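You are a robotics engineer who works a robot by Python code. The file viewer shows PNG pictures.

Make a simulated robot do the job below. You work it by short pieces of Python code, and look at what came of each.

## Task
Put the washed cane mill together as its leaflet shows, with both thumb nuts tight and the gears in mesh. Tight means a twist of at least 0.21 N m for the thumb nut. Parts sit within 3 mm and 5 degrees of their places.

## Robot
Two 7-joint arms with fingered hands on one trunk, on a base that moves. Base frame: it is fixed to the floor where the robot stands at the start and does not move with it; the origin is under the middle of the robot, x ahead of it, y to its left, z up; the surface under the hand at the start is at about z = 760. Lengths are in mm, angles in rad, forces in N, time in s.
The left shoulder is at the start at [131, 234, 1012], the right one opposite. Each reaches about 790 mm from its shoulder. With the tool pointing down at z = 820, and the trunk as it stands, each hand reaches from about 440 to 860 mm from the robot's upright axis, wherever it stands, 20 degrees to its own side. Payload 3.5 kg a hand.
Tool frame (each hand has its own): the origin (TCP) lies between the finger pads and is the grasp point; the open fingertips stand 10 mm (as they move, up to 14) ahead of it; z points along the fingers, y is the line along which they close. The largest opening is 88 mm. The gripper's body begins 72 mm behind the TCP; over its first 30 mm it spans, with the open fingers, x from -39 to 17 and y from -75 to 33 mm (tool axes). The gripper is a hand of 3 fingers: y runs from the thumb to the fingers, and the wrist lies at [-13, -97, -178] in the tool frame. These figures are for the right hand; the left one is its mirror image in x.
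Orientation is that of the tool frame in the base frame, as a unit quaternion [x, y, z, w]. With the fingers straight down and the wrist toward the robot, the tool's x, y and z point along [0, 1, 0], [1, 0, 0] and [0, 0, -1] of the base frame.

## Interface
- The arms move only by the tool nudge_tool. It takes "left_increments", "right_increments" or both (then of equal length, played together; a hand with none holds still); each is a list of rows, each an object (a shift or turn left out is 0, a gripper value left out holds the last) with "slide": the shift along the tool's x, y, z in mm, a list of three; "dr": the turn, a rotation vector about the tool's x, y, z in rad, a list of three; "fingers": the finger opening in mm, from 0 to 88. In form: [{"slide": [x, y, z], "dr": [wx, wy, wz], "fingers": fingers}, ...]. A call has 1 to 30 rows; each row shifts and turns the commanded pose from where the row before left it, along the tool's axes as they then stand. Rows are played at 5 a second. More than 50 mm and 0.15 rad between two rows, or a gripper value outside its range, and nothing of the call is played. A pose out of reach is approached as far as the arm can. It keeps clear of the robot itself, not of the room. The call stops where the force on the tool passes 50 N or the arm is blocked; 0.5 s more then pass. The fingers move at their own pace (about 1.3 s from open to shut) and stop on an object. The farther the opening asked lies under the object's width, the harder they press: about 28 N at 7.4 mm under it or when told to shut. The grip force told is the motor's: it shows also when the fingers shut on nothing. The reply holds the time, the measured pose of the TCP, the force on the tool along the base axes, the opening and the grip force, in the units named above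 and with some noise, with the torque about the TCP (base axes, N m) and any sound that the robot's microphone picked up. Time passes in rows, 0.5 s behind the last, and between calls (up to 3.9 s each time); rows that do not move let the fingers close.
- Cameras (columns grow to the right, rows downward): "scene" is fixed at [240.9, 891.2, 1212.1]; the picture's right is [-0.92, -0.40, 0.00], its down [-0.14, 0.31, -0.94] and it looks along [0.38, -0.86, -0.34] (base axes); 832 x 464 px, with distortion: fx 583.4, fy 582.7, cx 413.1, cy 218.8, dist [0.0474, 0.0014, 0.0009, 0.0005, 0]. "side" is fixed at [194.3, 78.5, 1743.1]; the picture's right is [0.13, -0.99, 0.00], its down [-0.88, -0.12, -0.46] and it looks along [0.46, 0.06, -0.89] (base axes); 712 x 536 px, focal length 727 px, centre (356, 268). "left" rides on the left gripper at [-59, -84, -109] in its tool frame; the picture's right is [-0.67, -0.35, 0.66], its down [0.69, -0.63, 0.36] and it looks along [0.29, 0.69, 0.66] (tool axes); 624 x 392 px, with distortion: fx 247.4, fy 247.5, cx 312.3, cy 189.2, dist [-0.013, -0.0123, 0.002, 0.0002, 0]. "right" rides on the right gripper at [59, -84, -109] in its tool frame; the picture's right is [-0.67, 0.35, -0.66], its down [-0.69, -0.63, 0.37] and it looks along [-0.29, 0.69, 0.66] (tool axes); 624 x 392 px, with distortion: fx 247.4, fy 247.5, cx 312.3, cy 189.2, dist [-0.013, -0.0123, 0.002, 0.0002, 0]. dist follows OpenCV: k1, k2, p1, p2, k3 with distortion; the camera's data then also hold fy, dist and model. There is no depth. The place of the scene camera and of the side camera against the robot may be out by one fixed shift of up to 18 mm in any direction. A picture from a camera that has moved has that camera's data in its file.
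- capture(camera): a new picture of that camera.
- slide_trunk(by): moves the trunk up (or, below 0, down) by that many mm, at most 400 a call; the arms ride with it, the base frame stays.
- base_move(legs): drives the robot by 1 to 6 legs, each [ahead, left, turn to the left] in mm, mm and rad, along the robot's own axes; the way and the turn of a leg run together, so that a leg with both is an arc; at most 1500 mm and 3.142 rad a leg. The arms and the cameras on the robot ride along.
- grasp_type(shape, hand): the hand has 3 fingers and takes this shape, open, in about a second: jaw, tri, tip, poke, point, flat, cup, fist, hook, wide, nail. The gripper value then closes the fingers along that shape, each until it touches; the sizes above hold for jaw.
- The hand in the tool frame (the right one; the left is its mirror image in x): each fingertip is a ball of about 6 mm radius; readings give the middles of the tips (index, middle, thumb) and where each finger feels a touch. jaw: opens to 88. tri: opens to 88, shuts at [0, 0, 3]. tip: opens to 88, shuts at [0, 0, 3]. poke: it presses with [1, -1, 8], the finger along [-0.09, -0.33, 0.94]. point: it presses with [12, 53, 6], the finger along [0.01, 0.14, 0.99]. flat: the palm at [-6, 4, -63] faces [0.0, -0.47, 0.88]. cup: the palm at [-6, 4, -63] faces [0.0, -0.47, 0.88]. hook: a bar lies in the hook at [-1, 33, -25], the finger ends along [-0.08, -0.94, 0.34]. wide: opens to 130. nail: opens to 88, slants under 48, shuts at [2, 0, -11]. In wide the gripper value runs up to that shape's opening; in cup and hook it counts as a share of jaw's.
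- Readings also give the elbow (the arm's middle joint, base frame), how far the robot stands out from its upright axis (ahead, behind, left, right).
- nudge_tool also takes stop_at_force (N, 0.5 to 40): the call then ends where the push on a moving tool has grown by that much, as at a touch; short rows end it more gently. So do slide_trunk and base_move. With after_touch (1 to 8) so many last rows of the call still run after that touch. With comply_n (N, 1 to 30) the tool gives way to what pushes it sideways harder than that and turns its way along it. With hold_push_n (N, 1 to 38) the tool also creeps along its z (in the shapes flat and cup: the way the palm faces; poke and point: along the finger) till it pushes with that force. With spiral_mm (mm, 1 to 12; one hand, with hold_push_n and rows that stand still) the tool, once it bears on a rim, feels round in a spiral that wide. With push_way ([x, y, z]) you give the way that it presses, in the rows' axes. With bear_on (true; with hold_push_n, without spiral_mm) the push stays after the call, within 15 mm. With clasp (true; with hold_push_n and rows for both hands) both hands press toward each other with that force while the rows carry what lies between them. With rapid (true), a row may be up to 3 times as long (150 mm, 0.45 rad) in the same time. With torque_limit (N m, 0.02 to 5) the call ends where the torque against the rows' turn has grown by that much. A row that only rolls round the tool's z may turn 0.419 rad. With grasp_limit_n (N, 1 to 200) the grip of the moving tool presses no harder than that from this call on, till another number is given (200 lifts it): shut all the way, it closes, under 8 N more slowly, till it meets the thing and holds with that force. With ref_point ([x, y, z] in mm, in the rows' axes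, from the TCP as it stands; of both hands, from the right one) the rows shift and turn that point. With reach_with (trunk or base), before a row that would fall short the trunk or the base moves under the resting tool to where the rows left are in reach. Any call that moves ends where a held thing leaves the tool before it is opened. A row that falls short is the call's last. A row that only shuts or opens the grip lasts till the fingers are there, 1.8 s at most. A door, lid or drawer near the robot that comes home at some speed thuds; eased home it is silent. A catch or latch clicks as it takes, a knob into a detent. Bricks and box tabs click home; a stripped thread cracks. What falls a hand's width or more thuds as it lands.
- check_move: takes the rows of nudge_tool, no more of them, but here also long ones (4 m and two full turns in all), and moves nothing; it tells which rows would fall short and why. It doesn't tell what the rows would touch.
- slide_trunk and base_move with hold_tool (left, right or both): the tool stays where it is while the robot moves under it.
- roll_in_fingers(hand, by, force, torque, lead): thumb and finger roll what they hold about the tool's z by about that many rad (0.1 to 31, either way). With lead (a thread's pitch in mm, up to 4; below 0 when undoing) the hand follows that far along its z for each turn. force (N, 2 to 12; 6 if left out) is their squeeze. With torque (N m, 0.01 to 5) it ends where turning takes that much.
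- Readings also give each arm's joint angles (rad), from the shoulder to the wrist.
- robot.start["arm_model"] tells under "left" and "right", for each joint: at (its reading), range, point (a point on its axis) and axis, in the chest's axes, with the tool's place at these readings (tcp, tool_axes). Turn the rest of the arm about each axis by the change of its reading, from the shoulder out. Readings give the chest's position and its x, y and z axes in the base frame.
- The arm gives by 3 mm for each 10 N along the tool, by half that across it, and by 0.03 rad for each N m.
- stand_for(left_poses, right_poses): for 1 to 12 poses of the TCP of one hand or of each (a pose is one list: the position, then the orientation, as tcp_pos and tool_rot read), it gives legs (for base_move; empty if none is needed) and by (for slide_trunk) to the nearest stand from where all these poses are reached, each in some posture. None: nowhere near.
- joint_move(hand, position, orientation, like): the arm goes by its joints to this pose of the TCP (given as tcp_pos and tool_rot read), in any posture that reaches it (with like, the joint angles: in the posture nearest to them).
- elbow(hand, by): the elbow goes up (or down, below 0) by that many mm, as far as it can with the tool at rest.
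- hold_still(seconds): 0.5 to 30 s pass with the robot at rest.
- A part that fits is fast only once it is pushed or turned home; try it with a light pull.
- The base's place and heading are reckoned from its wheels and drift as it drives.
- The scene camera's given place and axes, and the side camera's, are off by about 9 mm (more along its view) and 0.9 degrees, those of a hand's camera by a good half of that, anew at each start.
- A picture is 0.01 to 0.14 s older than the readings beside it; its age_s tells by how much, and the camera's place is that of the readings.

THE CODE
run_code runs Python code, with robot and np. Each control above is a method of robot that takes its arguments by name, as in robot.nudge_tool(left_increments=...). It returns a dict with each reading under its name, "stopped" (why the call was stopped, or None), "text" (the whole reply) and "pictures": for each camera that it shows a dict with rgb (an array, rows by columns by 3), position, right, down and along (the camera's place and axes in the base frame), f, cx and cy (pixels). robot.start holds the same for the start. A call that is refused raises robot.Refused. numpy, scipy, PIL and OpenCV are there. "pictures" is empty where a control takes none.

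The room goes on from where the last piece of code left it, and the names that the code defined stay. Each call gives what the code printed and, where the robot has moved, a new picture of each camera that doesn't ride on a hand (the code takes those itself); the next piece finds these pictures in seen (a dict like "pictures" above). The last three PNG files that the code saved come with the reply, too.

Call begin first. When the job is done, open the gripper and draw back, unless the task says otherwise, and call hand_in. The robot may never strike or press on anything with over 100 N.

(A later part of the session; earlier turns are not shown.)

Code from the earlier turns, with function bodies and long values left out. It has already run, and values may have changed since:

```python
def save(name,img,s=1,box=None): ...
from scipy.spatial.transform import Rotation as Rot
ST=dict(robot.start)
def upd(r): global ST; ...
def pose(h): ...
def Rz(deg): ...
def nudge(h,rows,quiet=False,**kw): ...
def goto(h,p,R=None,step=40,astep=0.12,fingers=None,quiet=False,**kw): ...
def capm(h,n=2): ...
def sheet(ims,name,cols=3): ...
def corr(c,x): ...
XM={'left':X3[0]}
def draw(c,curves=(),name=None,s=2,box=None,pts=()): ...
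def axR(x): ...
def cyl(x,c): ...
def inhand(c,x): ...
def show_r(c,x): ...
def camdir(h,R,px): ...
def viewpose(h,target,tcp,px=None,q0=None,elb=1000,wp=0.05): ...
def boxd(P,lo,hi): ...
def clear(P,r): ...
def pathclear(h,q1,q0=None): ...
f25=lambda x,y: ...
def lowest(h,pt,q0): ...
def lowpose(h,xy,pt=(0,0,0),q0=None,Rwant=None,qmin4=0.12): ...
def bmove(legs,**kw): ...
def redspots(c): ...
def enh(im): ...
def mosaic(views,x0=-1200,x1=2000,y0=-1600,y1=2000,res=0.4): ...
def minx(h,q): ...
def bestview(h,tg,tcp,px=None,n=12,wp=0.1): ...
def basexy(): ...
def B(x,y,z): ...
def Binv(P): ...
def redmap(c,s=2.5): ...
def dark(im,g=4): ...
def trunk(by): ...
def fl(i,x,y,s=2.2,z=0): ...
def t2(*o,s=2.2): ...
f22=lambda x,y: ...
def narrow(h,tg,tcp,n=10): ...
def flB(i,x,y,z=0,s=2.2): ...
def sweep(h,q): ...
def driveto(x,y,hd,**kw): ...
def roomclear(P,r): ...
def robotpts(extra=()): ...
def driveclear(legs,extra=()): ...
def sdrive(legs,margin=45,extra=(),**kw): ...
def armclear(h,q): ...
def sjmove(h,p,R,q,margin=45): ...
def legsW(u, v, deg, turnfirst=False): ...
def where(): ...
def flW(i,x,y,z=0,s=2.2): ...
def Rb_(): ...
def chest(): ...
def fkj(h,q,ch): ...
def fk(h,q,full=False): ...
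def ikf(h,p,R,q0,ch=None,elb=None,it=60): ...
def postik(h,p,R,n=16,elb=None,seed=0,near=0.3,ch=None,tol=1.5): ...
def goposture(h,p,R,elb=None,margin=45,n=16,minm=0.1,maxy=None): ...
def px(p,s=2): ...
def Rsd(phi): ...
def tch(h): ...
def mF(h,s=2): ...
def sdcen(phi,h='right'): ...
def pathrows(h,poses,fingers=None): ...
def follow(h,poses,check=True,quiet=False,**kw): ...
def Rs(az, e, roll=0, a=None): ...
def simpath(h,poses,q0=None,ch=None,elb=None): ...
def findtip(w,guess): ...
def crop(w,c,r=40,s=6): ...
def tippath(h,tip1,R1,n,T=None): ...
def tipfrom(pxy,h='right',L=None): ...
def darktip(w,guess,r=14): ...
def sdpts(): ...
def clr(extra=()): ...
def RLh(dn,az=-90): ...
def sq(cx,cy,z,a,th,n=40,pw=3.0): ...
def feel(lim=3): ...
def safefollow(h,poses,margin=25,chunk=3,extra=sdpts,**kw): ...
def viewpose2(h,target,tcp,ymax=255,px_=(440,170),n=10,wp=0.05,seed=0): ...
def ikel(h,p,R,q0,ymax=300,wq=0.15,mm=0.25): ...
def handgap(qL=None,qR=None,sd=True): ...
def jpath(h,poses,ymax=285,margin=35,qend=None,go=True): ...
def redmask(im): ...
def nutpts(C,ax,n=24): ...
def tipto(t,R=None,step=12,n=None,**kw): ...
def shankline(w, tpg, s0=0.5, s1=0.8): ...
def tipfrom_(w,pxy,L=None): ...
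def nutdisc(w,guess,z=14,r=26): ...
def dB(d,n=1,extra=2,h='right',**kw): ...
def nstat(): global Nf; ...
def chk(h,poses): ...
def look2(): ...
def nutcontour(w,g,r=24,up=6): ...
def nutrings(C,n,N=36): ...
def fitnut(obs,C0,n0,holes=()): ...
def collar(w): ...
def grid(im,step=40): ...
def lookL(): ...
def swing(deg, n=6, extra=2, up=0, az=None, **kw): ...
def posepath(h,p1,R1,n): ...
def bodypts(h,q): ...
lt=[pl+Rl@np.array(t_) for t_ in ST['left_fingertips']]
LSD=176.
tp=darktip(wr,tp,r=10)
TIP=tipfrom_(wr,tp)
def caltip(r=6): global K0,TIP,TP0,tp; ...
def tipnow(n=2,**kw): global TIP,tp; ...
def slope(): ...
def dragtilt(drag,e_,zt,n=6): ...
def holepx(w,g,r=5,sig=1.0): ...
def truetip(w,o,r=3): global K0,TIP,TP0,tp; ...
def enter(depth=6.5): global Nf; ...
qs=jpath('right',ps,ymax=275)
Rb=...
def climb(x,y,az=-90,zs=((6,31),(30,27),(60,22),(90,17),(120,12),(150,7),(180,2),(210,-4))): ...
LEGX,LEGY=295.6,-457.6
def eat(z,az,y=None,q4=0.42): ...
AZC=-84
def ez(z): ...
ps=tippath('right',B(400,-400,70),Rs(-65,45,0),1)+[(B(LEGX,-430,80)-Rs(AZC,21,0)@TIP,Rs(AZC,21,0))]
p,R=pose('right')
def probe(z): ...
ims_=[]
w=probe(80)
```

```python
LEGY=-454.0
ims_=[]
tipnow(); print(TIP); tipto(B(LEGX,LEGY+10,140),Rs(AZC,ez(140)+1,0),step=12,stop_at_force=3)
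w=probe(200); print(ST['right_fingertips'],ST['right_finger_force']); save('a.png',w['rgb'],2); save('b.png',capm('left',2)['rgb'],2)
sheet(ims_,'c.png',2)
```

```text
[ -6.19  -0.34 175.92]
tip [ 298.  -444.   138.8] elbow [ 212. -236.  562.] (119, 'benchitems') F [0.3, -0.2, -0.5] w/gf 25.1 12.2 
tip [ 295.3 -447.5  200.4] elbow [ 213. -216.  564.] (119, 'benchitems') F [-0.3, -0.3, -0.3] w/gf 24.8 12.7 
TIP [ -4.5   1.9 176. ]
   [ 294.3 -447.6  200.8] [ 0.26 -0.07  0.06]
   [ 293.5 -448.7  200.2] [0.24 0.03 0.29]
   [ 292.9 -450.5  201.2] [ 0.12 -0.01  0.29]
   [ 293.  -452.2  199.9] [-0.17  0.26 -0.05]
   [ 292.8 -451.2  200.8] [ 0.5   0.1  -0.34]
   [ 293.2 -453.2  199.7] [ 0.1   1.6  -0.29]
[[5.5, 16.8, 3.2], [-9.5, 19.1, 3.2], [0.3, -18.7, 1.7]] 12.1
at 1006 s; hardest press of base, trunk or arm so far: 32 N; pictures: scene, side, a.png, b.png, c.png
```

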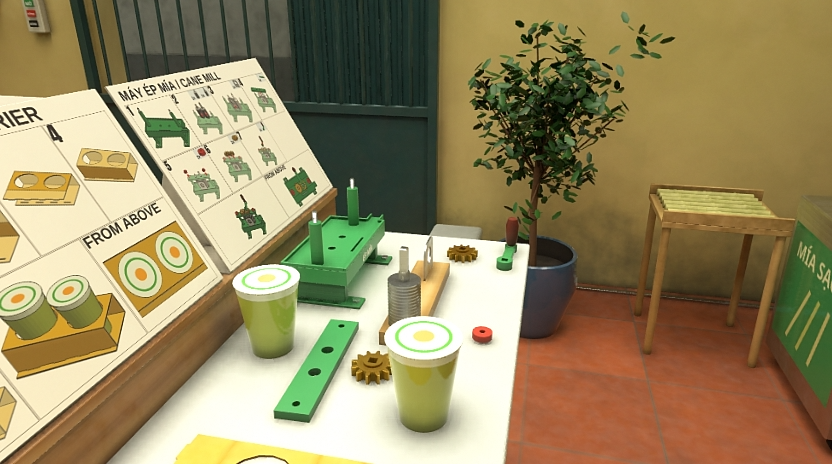

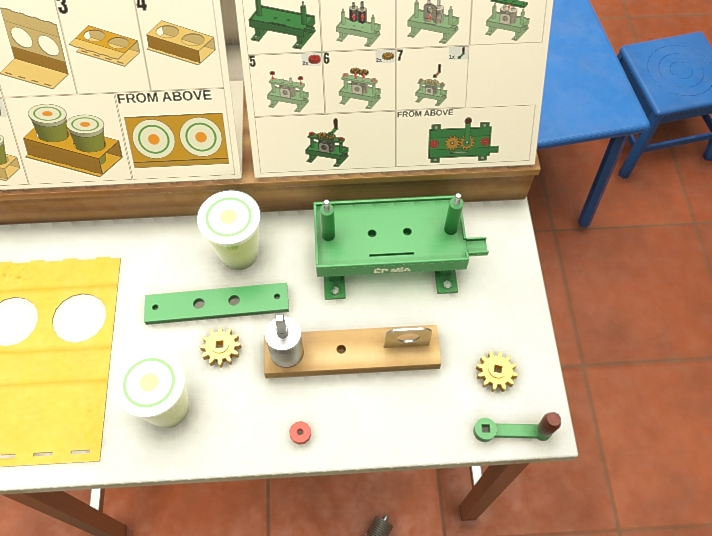

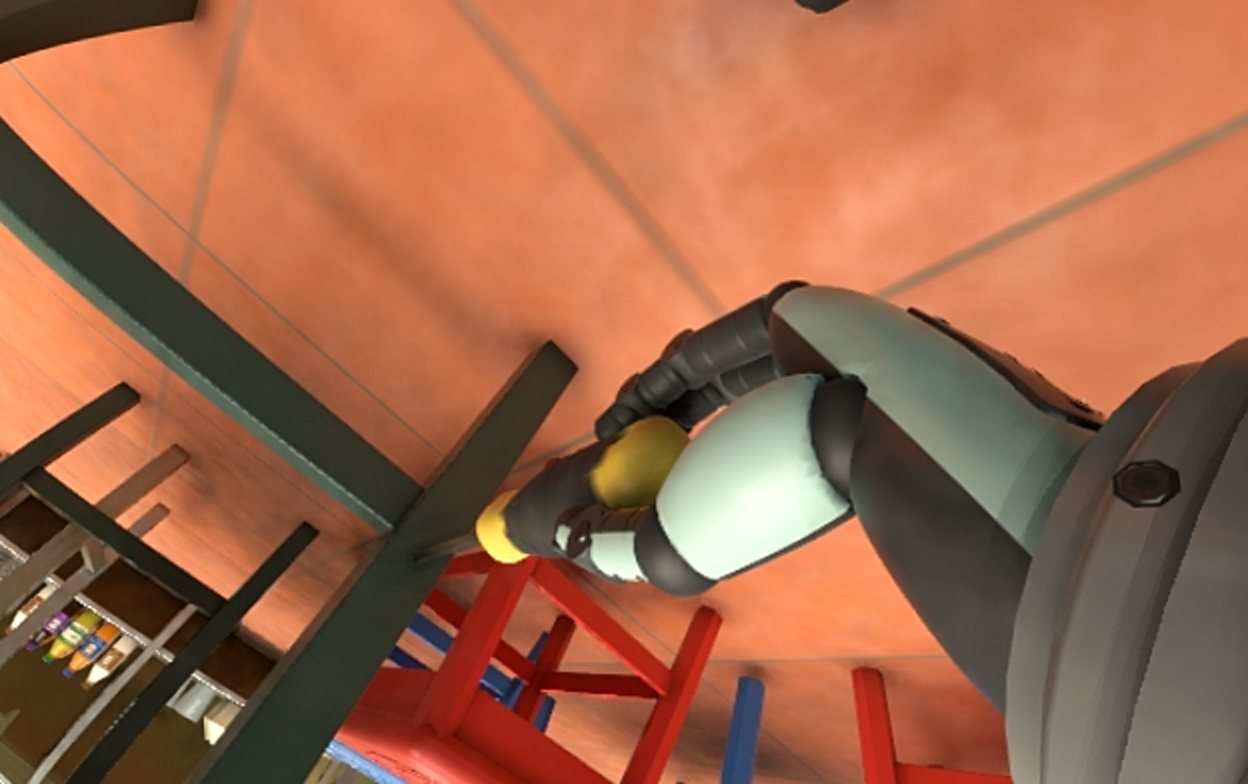

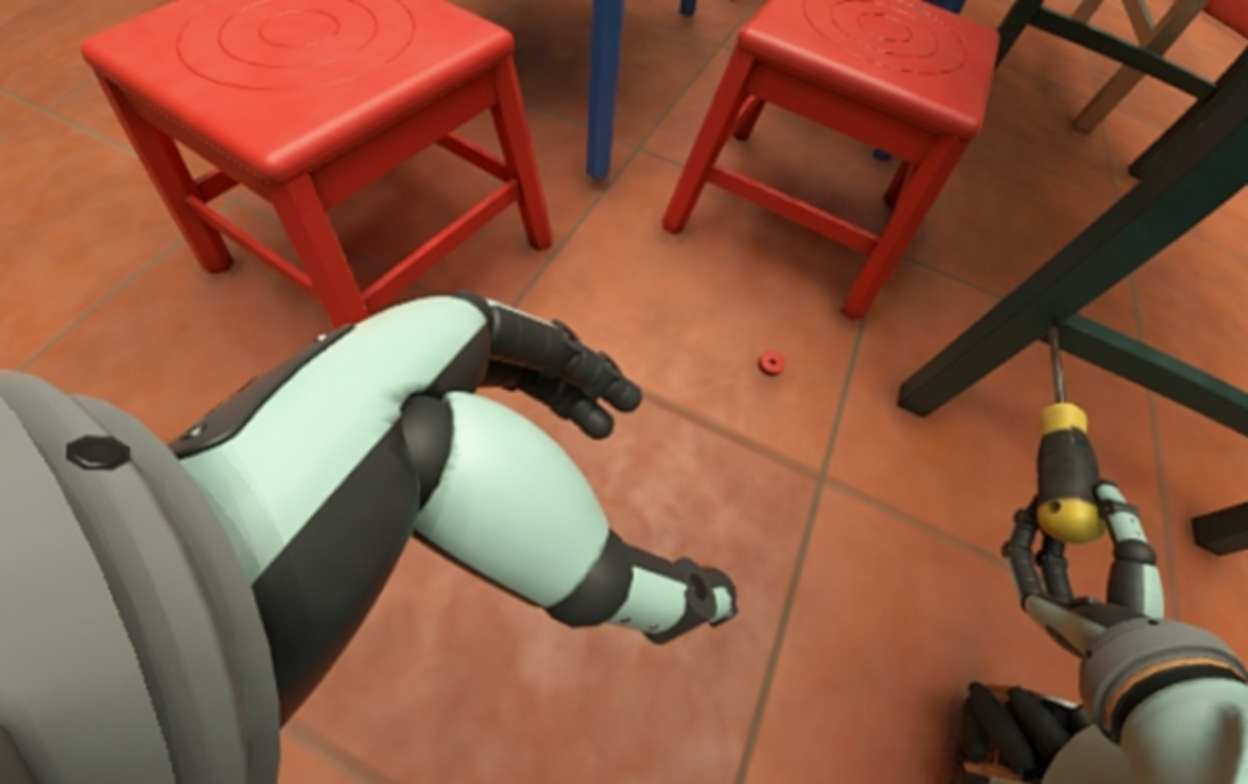

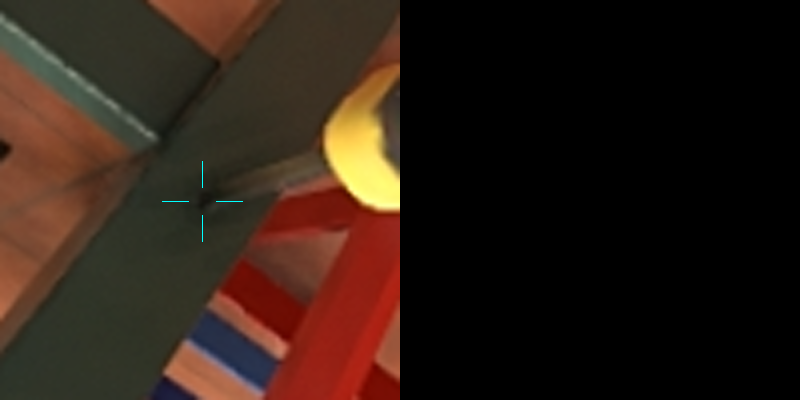

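```python
def wally(z): return float(np.interp(z,[0,80,200,320],[-455,-454,-452.5,-451.5]))
ims_=[];lims=[]
tipnow(); tipto(B(330,-420,130),Rs(-78,22,0),step=25); tipto(B(400,-400,70),Rs(-62,45,0),step=25)
AZ=-45; hd=Rb@Rz(AZ)@np.array([1,0,0.])
if abs(Binv(ST['right_elbow'])[1])>290: upd(robot.elbow(hand='right',by=-12))
tipto(B(452,-404,40),Rs(AZ,58,0),step=20); nudge('right',[{},{}],quiet=True)
w=caltip(r=10); print(TIP); ims_.append(crop(w,tp,30,7))
enter(); lookL(); sheet(ims_+lims,'c.png',2)
```

```text
tip [ 326.8 -421.1  131.1] elbow [ 200. -302.  567.] (70, 'bench') F [0.5, -0.5, 0.6] w/gf 25.3 12.1 
tip [ 400.4 -398.7   68.2] elbow [ 240. -393.  612.] (-9, 'bench') F [0.3, 0.4, 0.0] w/gf 25.2 12.5 
tip [ 419.8 -397.2   54.9] elbow [ 234. -407.  623.] (-21, 'bench') F [-0.1, 0.2, -0.5] w/gf 25.0 12.2 STOP stopped in row 5 (right hand): the arm was blocked (forearm on something outside); the commanded pose is now the measured one
[ -2.33   4.71 175.93]
tip [ 467.1 -425.6   16.9] elbow [ 271. -373.  609.] (9, 'bench') F [-0.3, -1.0, -0.3] w/gf 26.3 12.9 
[-2.4  0.3 -3.1] 14.3
[1.2 0.3 0.9] 14.3
   tip [ 468.1 -424.    14.2] e 52.2 TIP [ -3.3   3.9 175.9] F [-0.33, -0.28, -0.21] fing [16.9, 19.7, -19.4] 12.4
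   tip [ 473.1 -427.2    7.7] e 50.7 TIP [ -4.4  -0.8 176. ] F [0.8, 0.55, 1.69] fing [16.9, 19.7, -18.3] 12.2
at 1021 s; hardest press of base, trunk or arm so far: 37 N; pictures: scene, side, c.png
```

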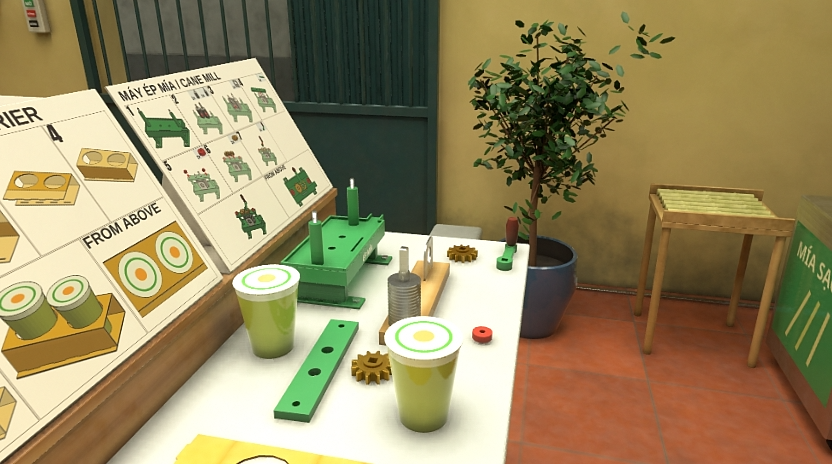

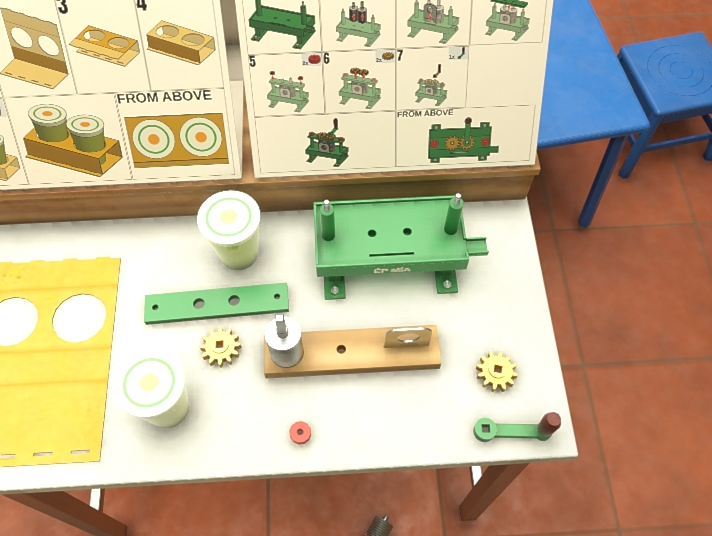

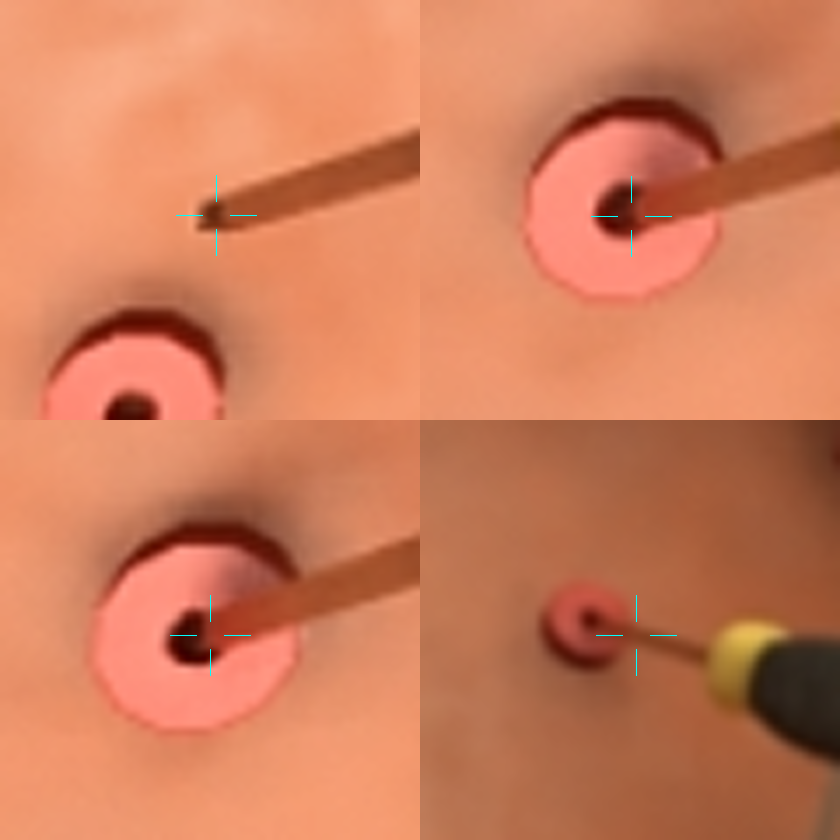

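```python
ims_=[];lims=[]
p,R=pose('right'); a=R@TIP/np.linalg.norm(TIP)
dB(Rb.T@(-a*8+[0,0,8]),n=2,extra=1); print(Binv(ST['right_elbow']))
def tuck(lim=285):
    for k in range(3):
        e_=Binv(ST['right_elbow'])
        if -e_[1]<=lim: break
        p0=pose('right')[0]; upd(robot.elbow(hand='right',by=-float(np.clip(e_[2]-555,8,60)))); print('    tuck',e_.round(0),'->',Binv(ST['right_elbow']).round(0),'tool moved',(pose('right')[0]-p0).round(1))
tuck()
def gt(t,R=None,step=8,astep=0.05,per=3,lim=290,**kw):
    p,R0=pose('right'); R=R0 if R is None else R
    d=np.linalg.norm(np.array(t)-(p+R0@TIP)); a=Rot.from_matrix(R@R0.T).magnitude(); n=int(max(1,np.ceil(d/step),np.ceil(a/astep)))
    ps=tippath('right',t,R,n); worst=0
    for i in range(0,n,per):
        tuck(lim)
        if -Binv(ST['right_elbow'])[1]>lim+25: print('ELBOW OUT'); return False
        r=follow('right',ps[i:i+per],quiet=True,**kw)
        if r is None: return False
        worst=max(worst,-Binv(ST['right_elbow'])[1])
        if r['stopped']: print('STOP',r['stopped']); return False
    tuck(lim); p,R=pose('right')
    print('tip',Binv(p+R@TIP).round(1),'elbow',Binv(ST['right_elbow']).round(0),'worst',round(worst),'w/gf',ST['right_grip_width'],ST['right_finger_force'],'t',ST['time_s']); return True
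nudge('right',[{},{}],quiet=True); w,t=look2(); print(Binv(ST['right_elbow']),ST['right_joint angles']); save('a.png',w['rgb'],2); save('b.png',lookL()['rgb'],2)
```

```text
[ 268.26 -371.51  607.8 ]
    tuck [ 268. -372.  608.] -> [ 192. -249.  560.] tool moved [ 1.  -1.   0.8]
   tip [ 466.3 -419.8   18.3] e 52.8 TIP [ -3.1   5.8 175.9] F [0.12, 0.03, 0.03] fing [15.1, 20.7, -16.5] 15.7
[ 192.06 -249.14  560.5 ] [0.534, 0.059, 0.351, 0.918, 0.262, -1.03, -2.114]
at 1025 s; hardest press of base, trunk or arm so far: 37 N; pictures: scene, side, a.png, b.png
```

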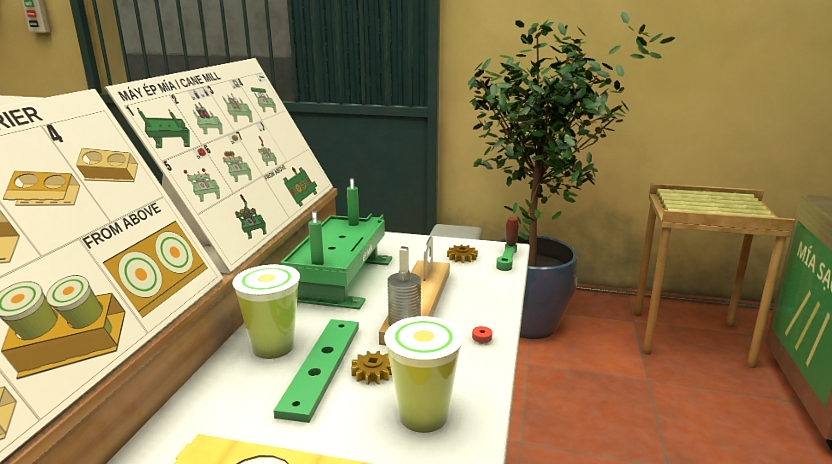

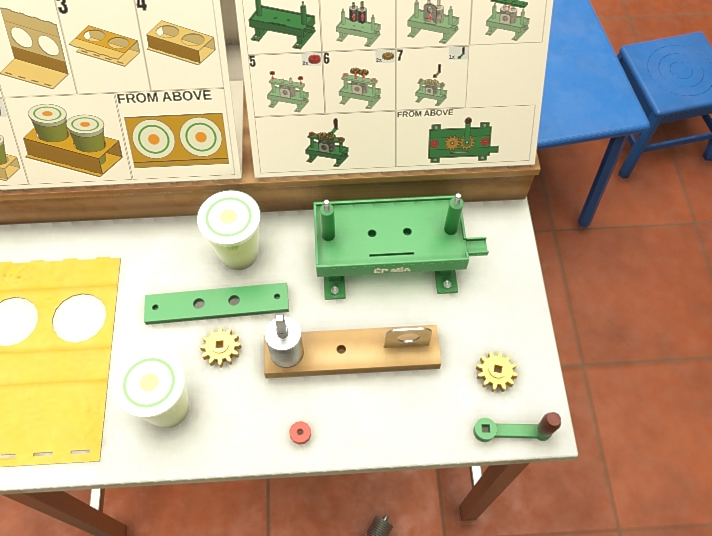

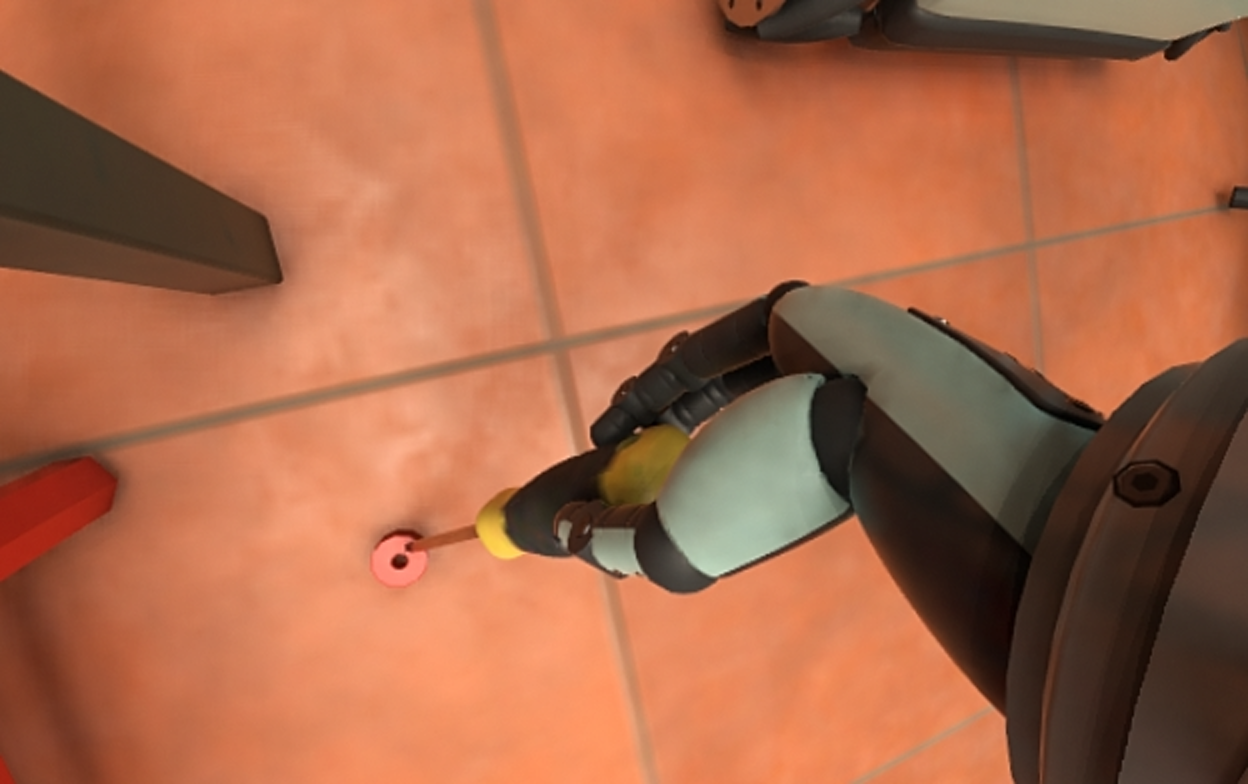

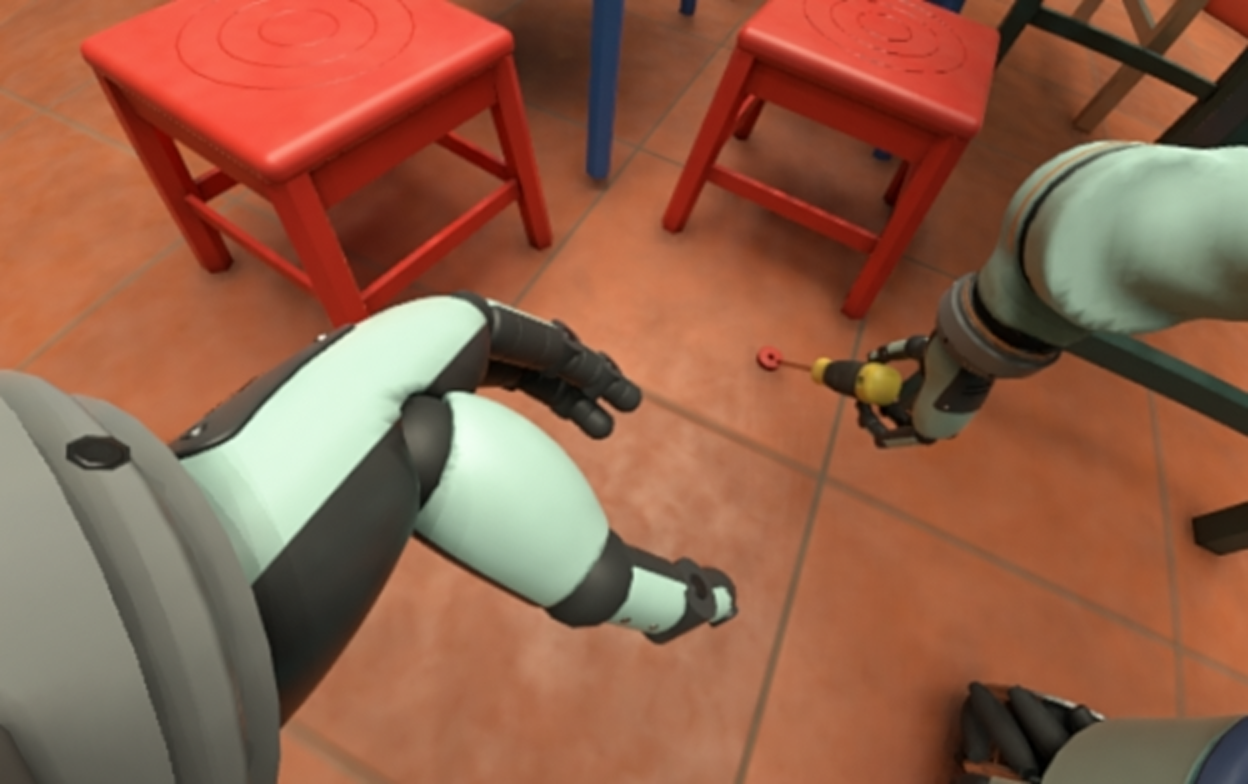

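```python
Rb=basexy()[1]; RL=RLh(12,-80); g0=B(440,-160,400); pre=g0-RL[:,2]*66
ps=tippath('right',B(430,-310,170),Rs(-80,88,0),3); q_=jpath('right',ps,ymax=275); tch('right')
try:
    q_=jpath('left',posepath('left',pre,RL,4),ymax=262,margin=20,qend=[0.5,0.2,-0.85,1.35,0.6,0.35,0.7])
except robot.Refused as e: print(e); q_=None
print(ST['stands out'],Binv(ST['left_elbow'])); tch('right')
if q_:
    ps=tippath('right',g0+Rb@[0,-12,0]-[0,0,LSD-36],Rs(-80,90,0),3); q_=jpath('right',ps,ymax=280); tch('right')
wl=capm('left',3); wr=capm('right',3); pr,Rr=pose('right'); tp=darktip(wr,tp,r=10); TIP=tipfrom_(wr,tp); print(TIP)
G0=np.array([-7,0,3.]); ax=np.array([pr+Rr@(G0*(1-s)+TIP*s) for s in np.linspace(-0.2,1,25)])
draw(corr(wl,XM['left']),[ax,[g0]],'c1.png'); draw(corr(wr,XM['right']),[ax,[g0]],'c2.png')
```

```text
wp 0 [ 0.53 -0.03  0.52  1.26  0.54 -1.57 -1.98] 0.0 [ 184. -230.  560.] 75 benchlegFR gap 169
  wp 1 [ 0.63 -0.09  0.74  1.45  0.8  -2.07 -1.74] 0.0 [ 208. -210.  564.] 80 benchlegFR gap 167
  wp 2 [ 0.75 -0.11  0.94  1.53  1.21 -2.61 -1.31] 0.0 [ 240. -203.  570.] 74 benchlegFR gap 165
right t 1028.5 B [ 430. -304.  346.] elbow [ 193. -276.  562.] q [0.536, 0.127, 0.534, 1.546, 1.487, -2.391, -1.143] w 22.7 gf 8.8
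   tips [[5.0, 13.5, 3.4], [-9.8, 20.1, 3.3], [1.0, -18.5, 1.7]] touch [[1.2, 12.5, 2.9], [-9.8, 16.8, 3.4], [0.3, -13.3, 2.5]] meanF [0.12, 0.03, 0.03] w 22.7 gf 8.8
  wp 0 [ 0.96  0.24 -0.74  1.05  1.55 -0.76  0.27] 0.0 [318. 249. 596.] 49 scooter gap 158
  wp 1 [ 0.69  0.21 -0.62  1.3   1.37 -0.55  0.27] 0.0 [239. 262. 568.] 36 scooter gap 146
  wp 2 [ 0.49  0.17 -0.62  1.42  1.51 -0.23 -0.03] 0.0 [175. 262. 561.] 36 scooter gap 138
  wp 3 [ 0.38  0.16 -0.75  1.44  0.6   0.26  0.73] 0.0 [139. 262. 562.] 37 scooter gap 131
left t 1033.8 B [429. -95. 414.] elbow [133. 260. 561.] q [0.37, 0.161, -0.75, 1.45, 0.609, 0.26, 0.7] w 60.5 gf 0.0
[518.0, 259.0, 332.0, 445.0] [133.11 259.61 560.8 ]
   tips [[5.0, 13.5, 3.4], [-9.2, 20.2, 4.4], [0.4, -18.8, 1.9]] touch [[1.2, 13.6, 2.7], [-9.0, 15.8, 3.7], [-0.8, -14.0, 1.4]] meanF [0.12, 0.03, 0.03] w 23.1 gf 10.4
  wp 0 [ 0.52  0.09  0.43  1.68  1.56 -2.47 -0.93] 0.0 [ 188. -261.  560.] 65 benchlegFR gap 88
  wp 1 [ 0.51  0.07  0.31  1.8   1.64 -2.52 -0.73] 0.0 [ 186. -254.  560.] 96 bench gap 53
  wp 2 [ 0.53  0.07  0.19  1.9   1.69 -2.54 -0.53] 0.0 [ 190. -248.  560.] 108 bench gap 35
right t 1036.6 B [ 440. -172.  437.] elbow [ 192. -294.  567.] q [0.504, 0.223, 0.066, 1.911, 1.691, -2.335, -0.55] w 23.5 gf 11.2
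   tips [[5.4, 13.7, 1.7], [-8.7, 19.3, 3.6], [0.1, -17.1, 2.3]] touch [[1.4, 11.8, 2.4], [-8.0, 16.9, 3.2], [-0.8, -14.1, 2.4]] meanF [0.12, 0.03, 0.03] w 23.5 gf 11.2
[  5.51   4.44 175.82]
at 1037 s; hardest press of base, trunk or arm so far: 37 N; pictures: scene, side, c1.png, c2.png
```

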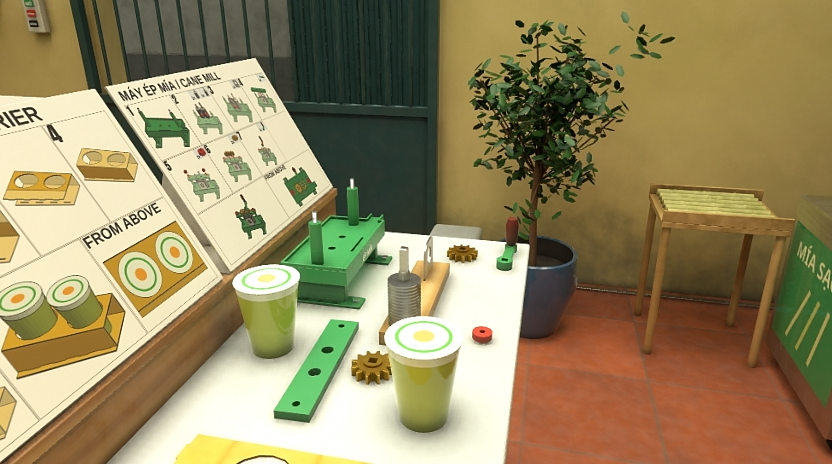

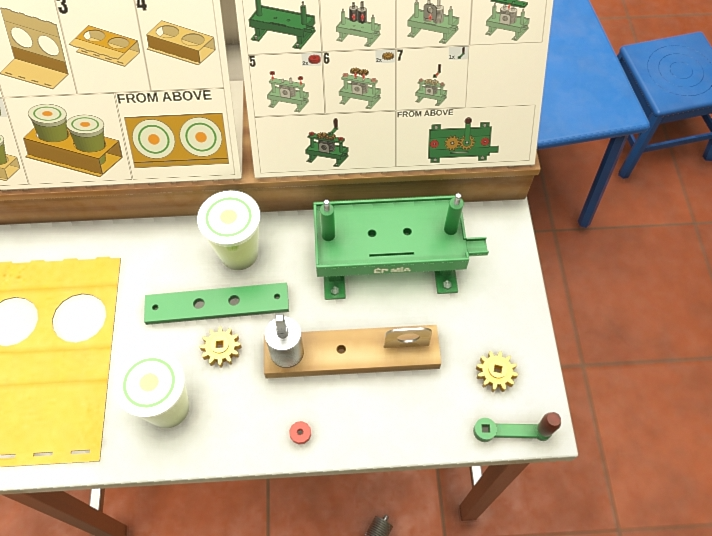

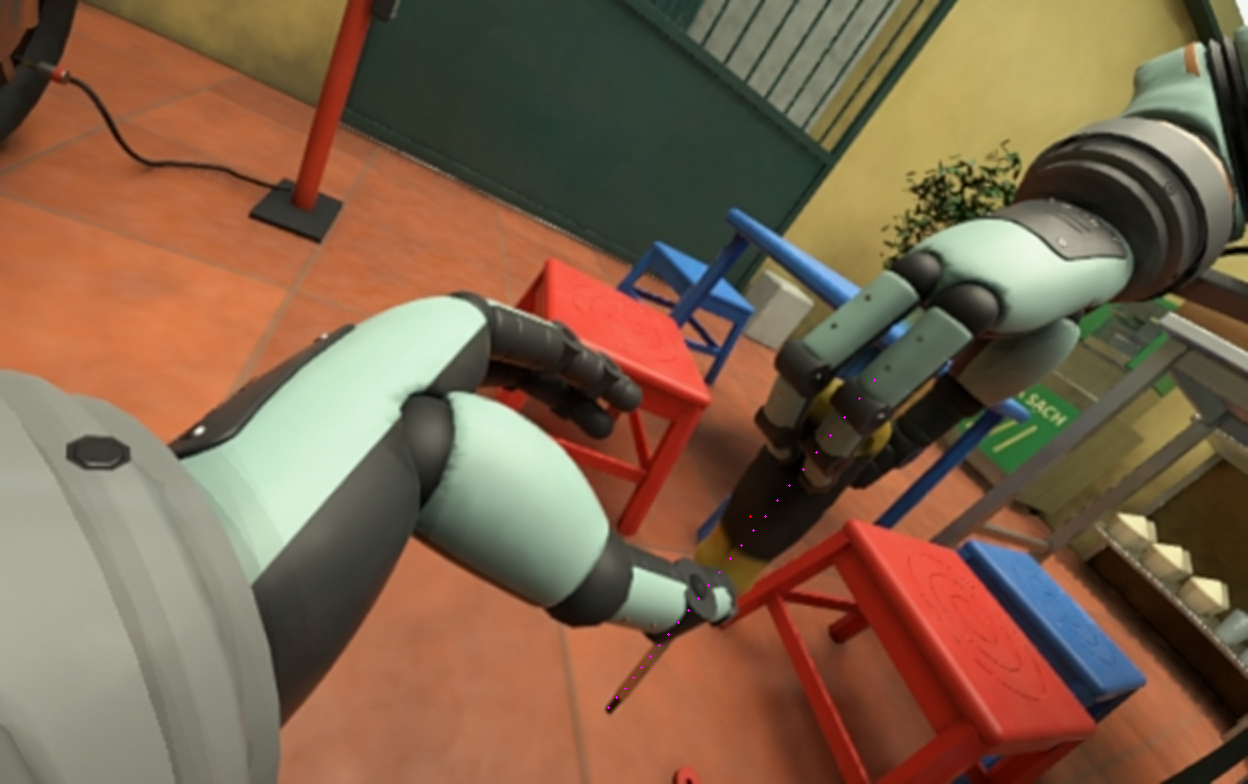

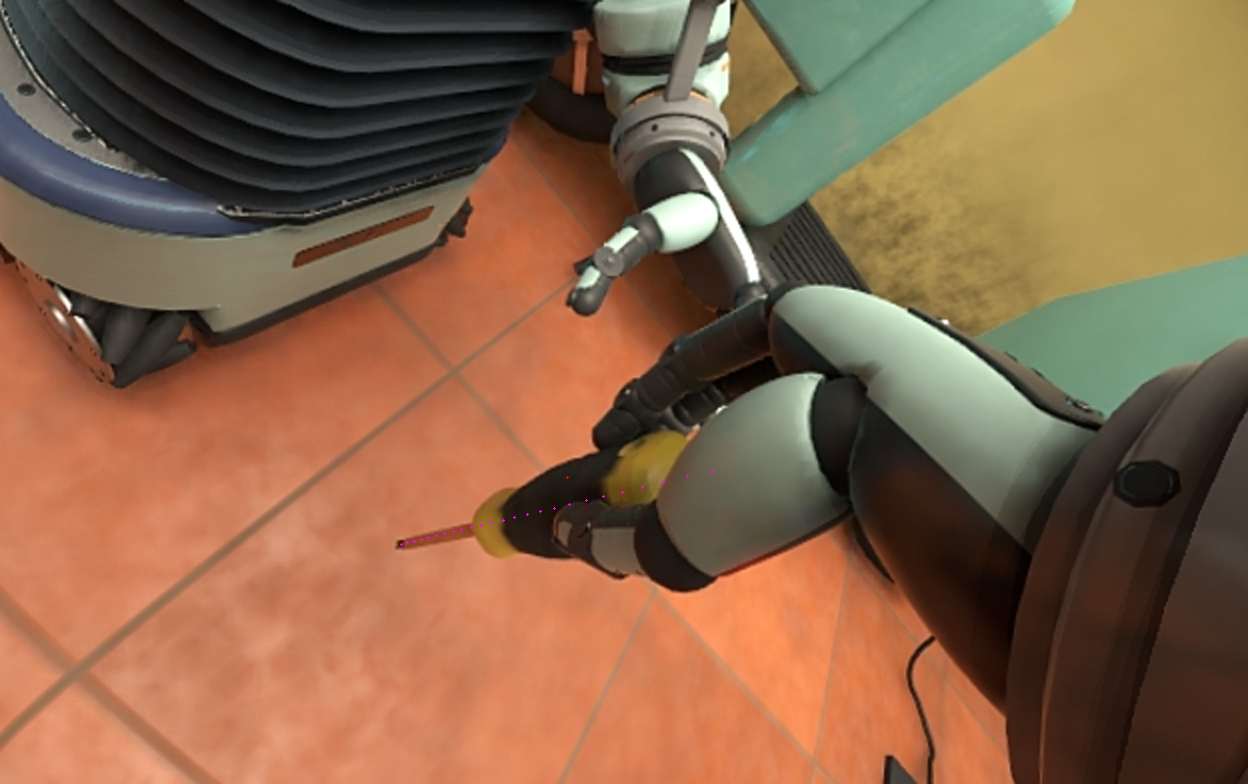

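```python
s_=(36-3)/(TIP[2]-3); g=pr+Rr@(G0*(1-s_)+TIP*s_); gl=g-RL[:,2]*2.5+RL[:,1]*0.5
pl,Rl=pose('left'); print(Rl.T@(gl-pl))
q=np.array(ST['left_joint angles'])
for p_,R_ in [(gl-RL[:,2]*40,RL),(gl-RL[:,2]*18,RL)]:
    q,er,el=ikel('left',p_,R_,q,ymax=250); print(er,el)
    upd(robot.joint_move(hand='left',position=[float(x) for x in p_],orientation=[float(x) for x in Rot.from_matrix(R_).as_quat()],like=[float(x) for x in q])); print(Binv(ST['left_elbow']),ST['stopped'])
r=goto('left',gl,RL,step=9,stop_at_force=2); pl,Rl=pose('left'); print('axis in left tool',Rl.T@(g-pl),Binv(ST['left_elbow']))
wl=capm('left',3); wr=capm('right',2); pr,Rr=pose('right'); ax=np.array([pr+Rr@(G0*(1-s)+TIP*s) for s in np.linspace(-0.2,1,25)]); lt=[pl+Rl@np.array(t_) for t_ in ST['left_fingertips']]
sheet([draw(corr(wl,XM['left']),[ax,[g]],s=3,box=(220,100,520,380)),draw(corr(wr,XM['right']),[ax,[g],lt],s=3,box=(120,100,420,380))],'c1.png',2); tch('right')
```

```text
[-2.84  2.23 76.46]
0.0 [161. 237. 560.]
Traceback (most recent call last):
  File "code185", line 6, in <module>
    upd(robot.joint_move(hand='left',position=[float(x) for x in p_],orientation=[float(x) for x in Rot.from_matrix(R_).as_quat()],like=[float(x) for x in q])); print(Binv(ST['left_elbow']),ST['stopped'])
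        ~~~~~~~~~~~~~~~~^^^^^^^^^^^^^^^^^^^^^^^^^^^^^^^^^^^^^^^^^^^^^^^^^^^^^^^^^^^^^^^^^^^^^^^^^^^^^^^^^^^^^^^^^^^^^^^^^^^^^^^^^^^^^^^^^^^^^^^^^^^^^^^^^^^^^^
Refused: it found no way there; nothing moved
at 1037 s; hardest press of base, trunk or arm so far: 37 N; pictures: scene, side
```

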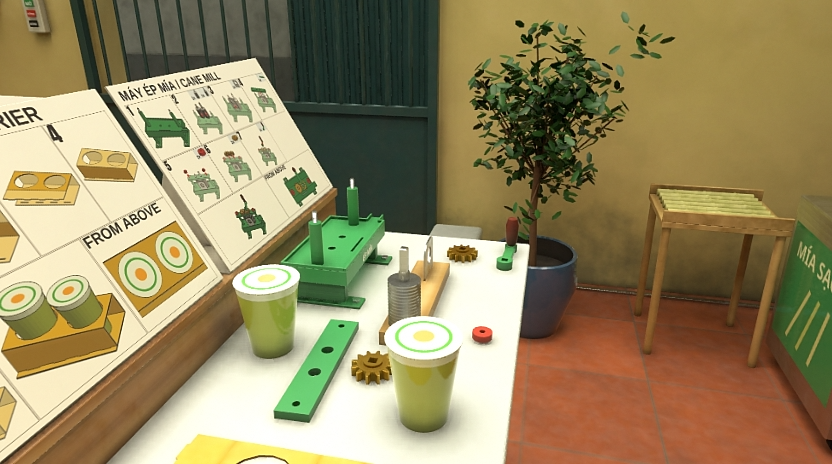

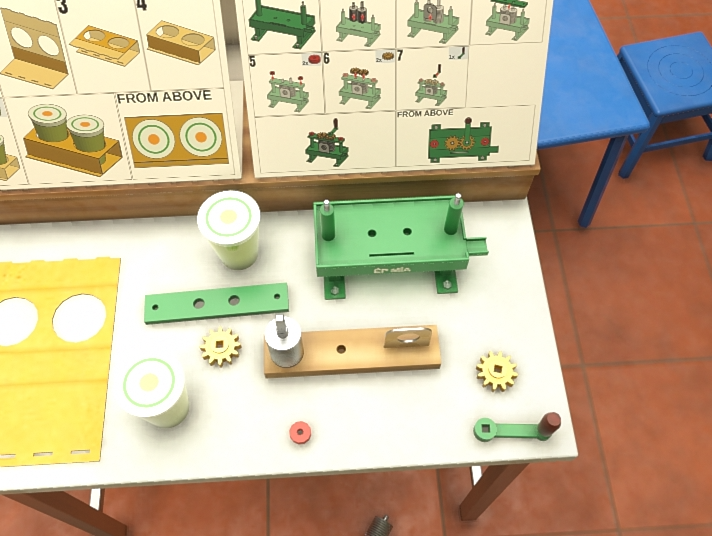

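```python
ok=True
for d,kw in ((50,{}),(25,{}),(10,dict(stop_at_force=2)),(0,dict(stop_at_force=2))):
    r=follow('left',posepath('left',gl-RL[:,2]*d,RL,2),quiet=True,**kw); e_=Binv(ST['left_elbow']); print(d,e_.round(0),r and r['stopped'])
    if r is None or r['stopped'] or e_[1]>272: ok=False; break
pl,Rl=pose('left'); print('axis in left tool',Rl.T@(g-pl),Binv(ST['left_elbow']))
wl=capm('left',3); wr=capm('right',2); pr,Rr=pose('right'); ax=np.array([pr+Rr@(G0*(1-s)+TIP*s) for s in np.linspace(-0.2,1,25)]); lt=[pl+Rl@np.array(t_) for t_ in ST['left_fingertips']]
sheet([draw(corr(wl,XM['left']),[ax,[g]],s=3,box=(220,100,520,380)),draw(corr(wr,XM['right']),[ax,[g],lt],s=3,box=(120,100,420,380))],'c1.png',2); tch('right')
```

```text
50 [196. 266. 559.] None
25 [203. 246. 558.] None
10 [214. 232. 562.] None
0 [218. 220. 562.] None
axis in left tool [-0.44 -1.61  1.53] [218.12 220.05 562.4 ]
   tips [[4.9, 13.7, 3.0], [-8.4, 19.6, 3.0], [0.0, -17.6, 3.3]] touch [[0.6, 11.6, 2.3], [-8.0, 16.5, 3.4], [-0.6, -14.6, 3.4]] meanF [0.12, 0.03, 0.03] w 22.5 gf 9.5
at 1041 s; hardest press of base, trunk or arm so far: 37 N; pictures: scene, side, c1.png
```

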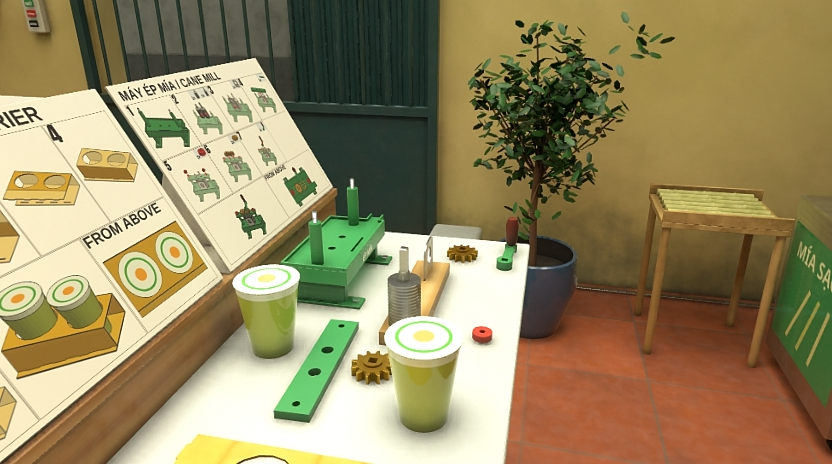

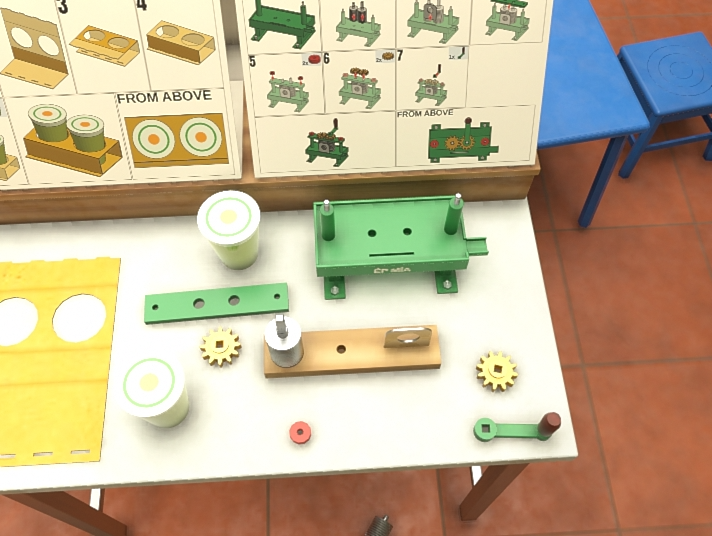

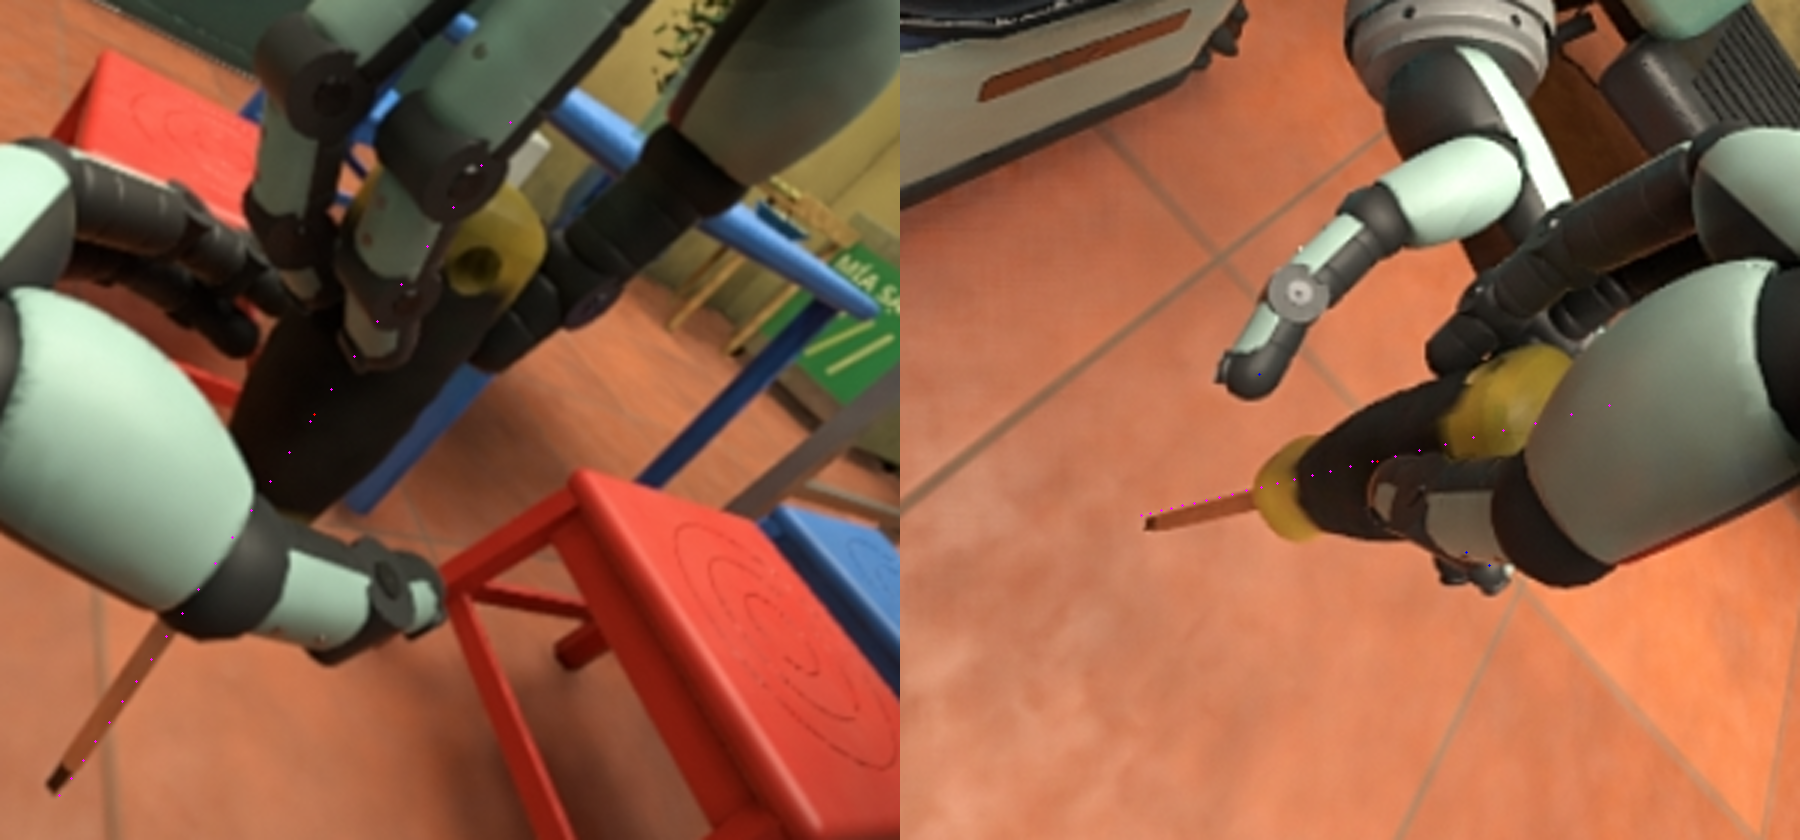

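```python
nudge('left',[{'slide':[0,-1,-1.0]},{'fingers':40},{},{}],quiet=True)
nudge('left',[{'fingers':0},{},{},{}],grasp_limit_n=5,quiet=True); tch('left'); tch('right')
nudge('left',[{'fingers':0},{},{},{},{}],grasp_limit_n=11,quiet=True); tch('left'); tch('right')
wl=capm('left',3); wr=capm('right',2); pr,Rr=pose('right'); pl,Rl=pose('left'); lt=[pl+Rl@np.array(t_) for t_ in ST['left_fingertips']]
print([Rl.T@(pr+Rr@(G0*(1-s)+TIP*s)-pl) for s in (0.15,0.2,0.25)])
sheet([draw(corr(wl,XM['left']),[ax,[g]],s=3,box=(220,100,520,380)),draw(corr(wr,XM['right']),[ax,[g],lt],s=3,box=(120,100,420,380))],'c1.png',2)
```

```text
tips [[-5.0, 19.6, 2.9], [9.2, 16.9, 3.3], [-0.9, -18.4, 3.4]] touch [[-6.4, 16.6, 2.9], [7.6, 12.8, 2.5], [0.6, -13.5, 2.8]] meanF [0.1, -0.32, -0.07] w 24.2 gf 4.9
   tips [[4.9, 13.7, 3.0], [-8.4, 19.6, 3.0], [2.0, -18.1, 3.1]] touch [[1.2, 11.7, 2.9], [-8.5, 16.9, 3.5], [0.6, -14.6, 3.3]] meanF [-0.29, 0.37, 0.04] w 22.5 gf 9.1
   tips [[-3.6, 18.3, 4.6], [9.7, 16.1, 2.7], [0.4, -17.4, 2.2]] touch [[-4.5, 15.3, 3.5], [9.0, 12.2, 2.3], [-0.2, -13.9, 3.2]] meanF [0.65, -0.65, 0.31] w 21.1 gf 11.0
   tips [[4.9, 13.7, 3.0], [-8.4, 19.6, 3.0], [2.0, -18.1, 3.1]] touch [[0.5, 12.1, 2.9], [-7.5, 17.3, 3.0], [0.4, -14.2, 3.9]] meanF [-0.26, 0.56, 0.01] w 22.5 gf 9.4
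[array([-7.05, -0.61,  2.07]), array([ 1.37, -1.44,  3.94]), array([ 9.79, -2.27,  5.81])]
at 1045 s; hardest press of base, trunk or arm so far: 37 N; pictures: scene, side, c1.png
```

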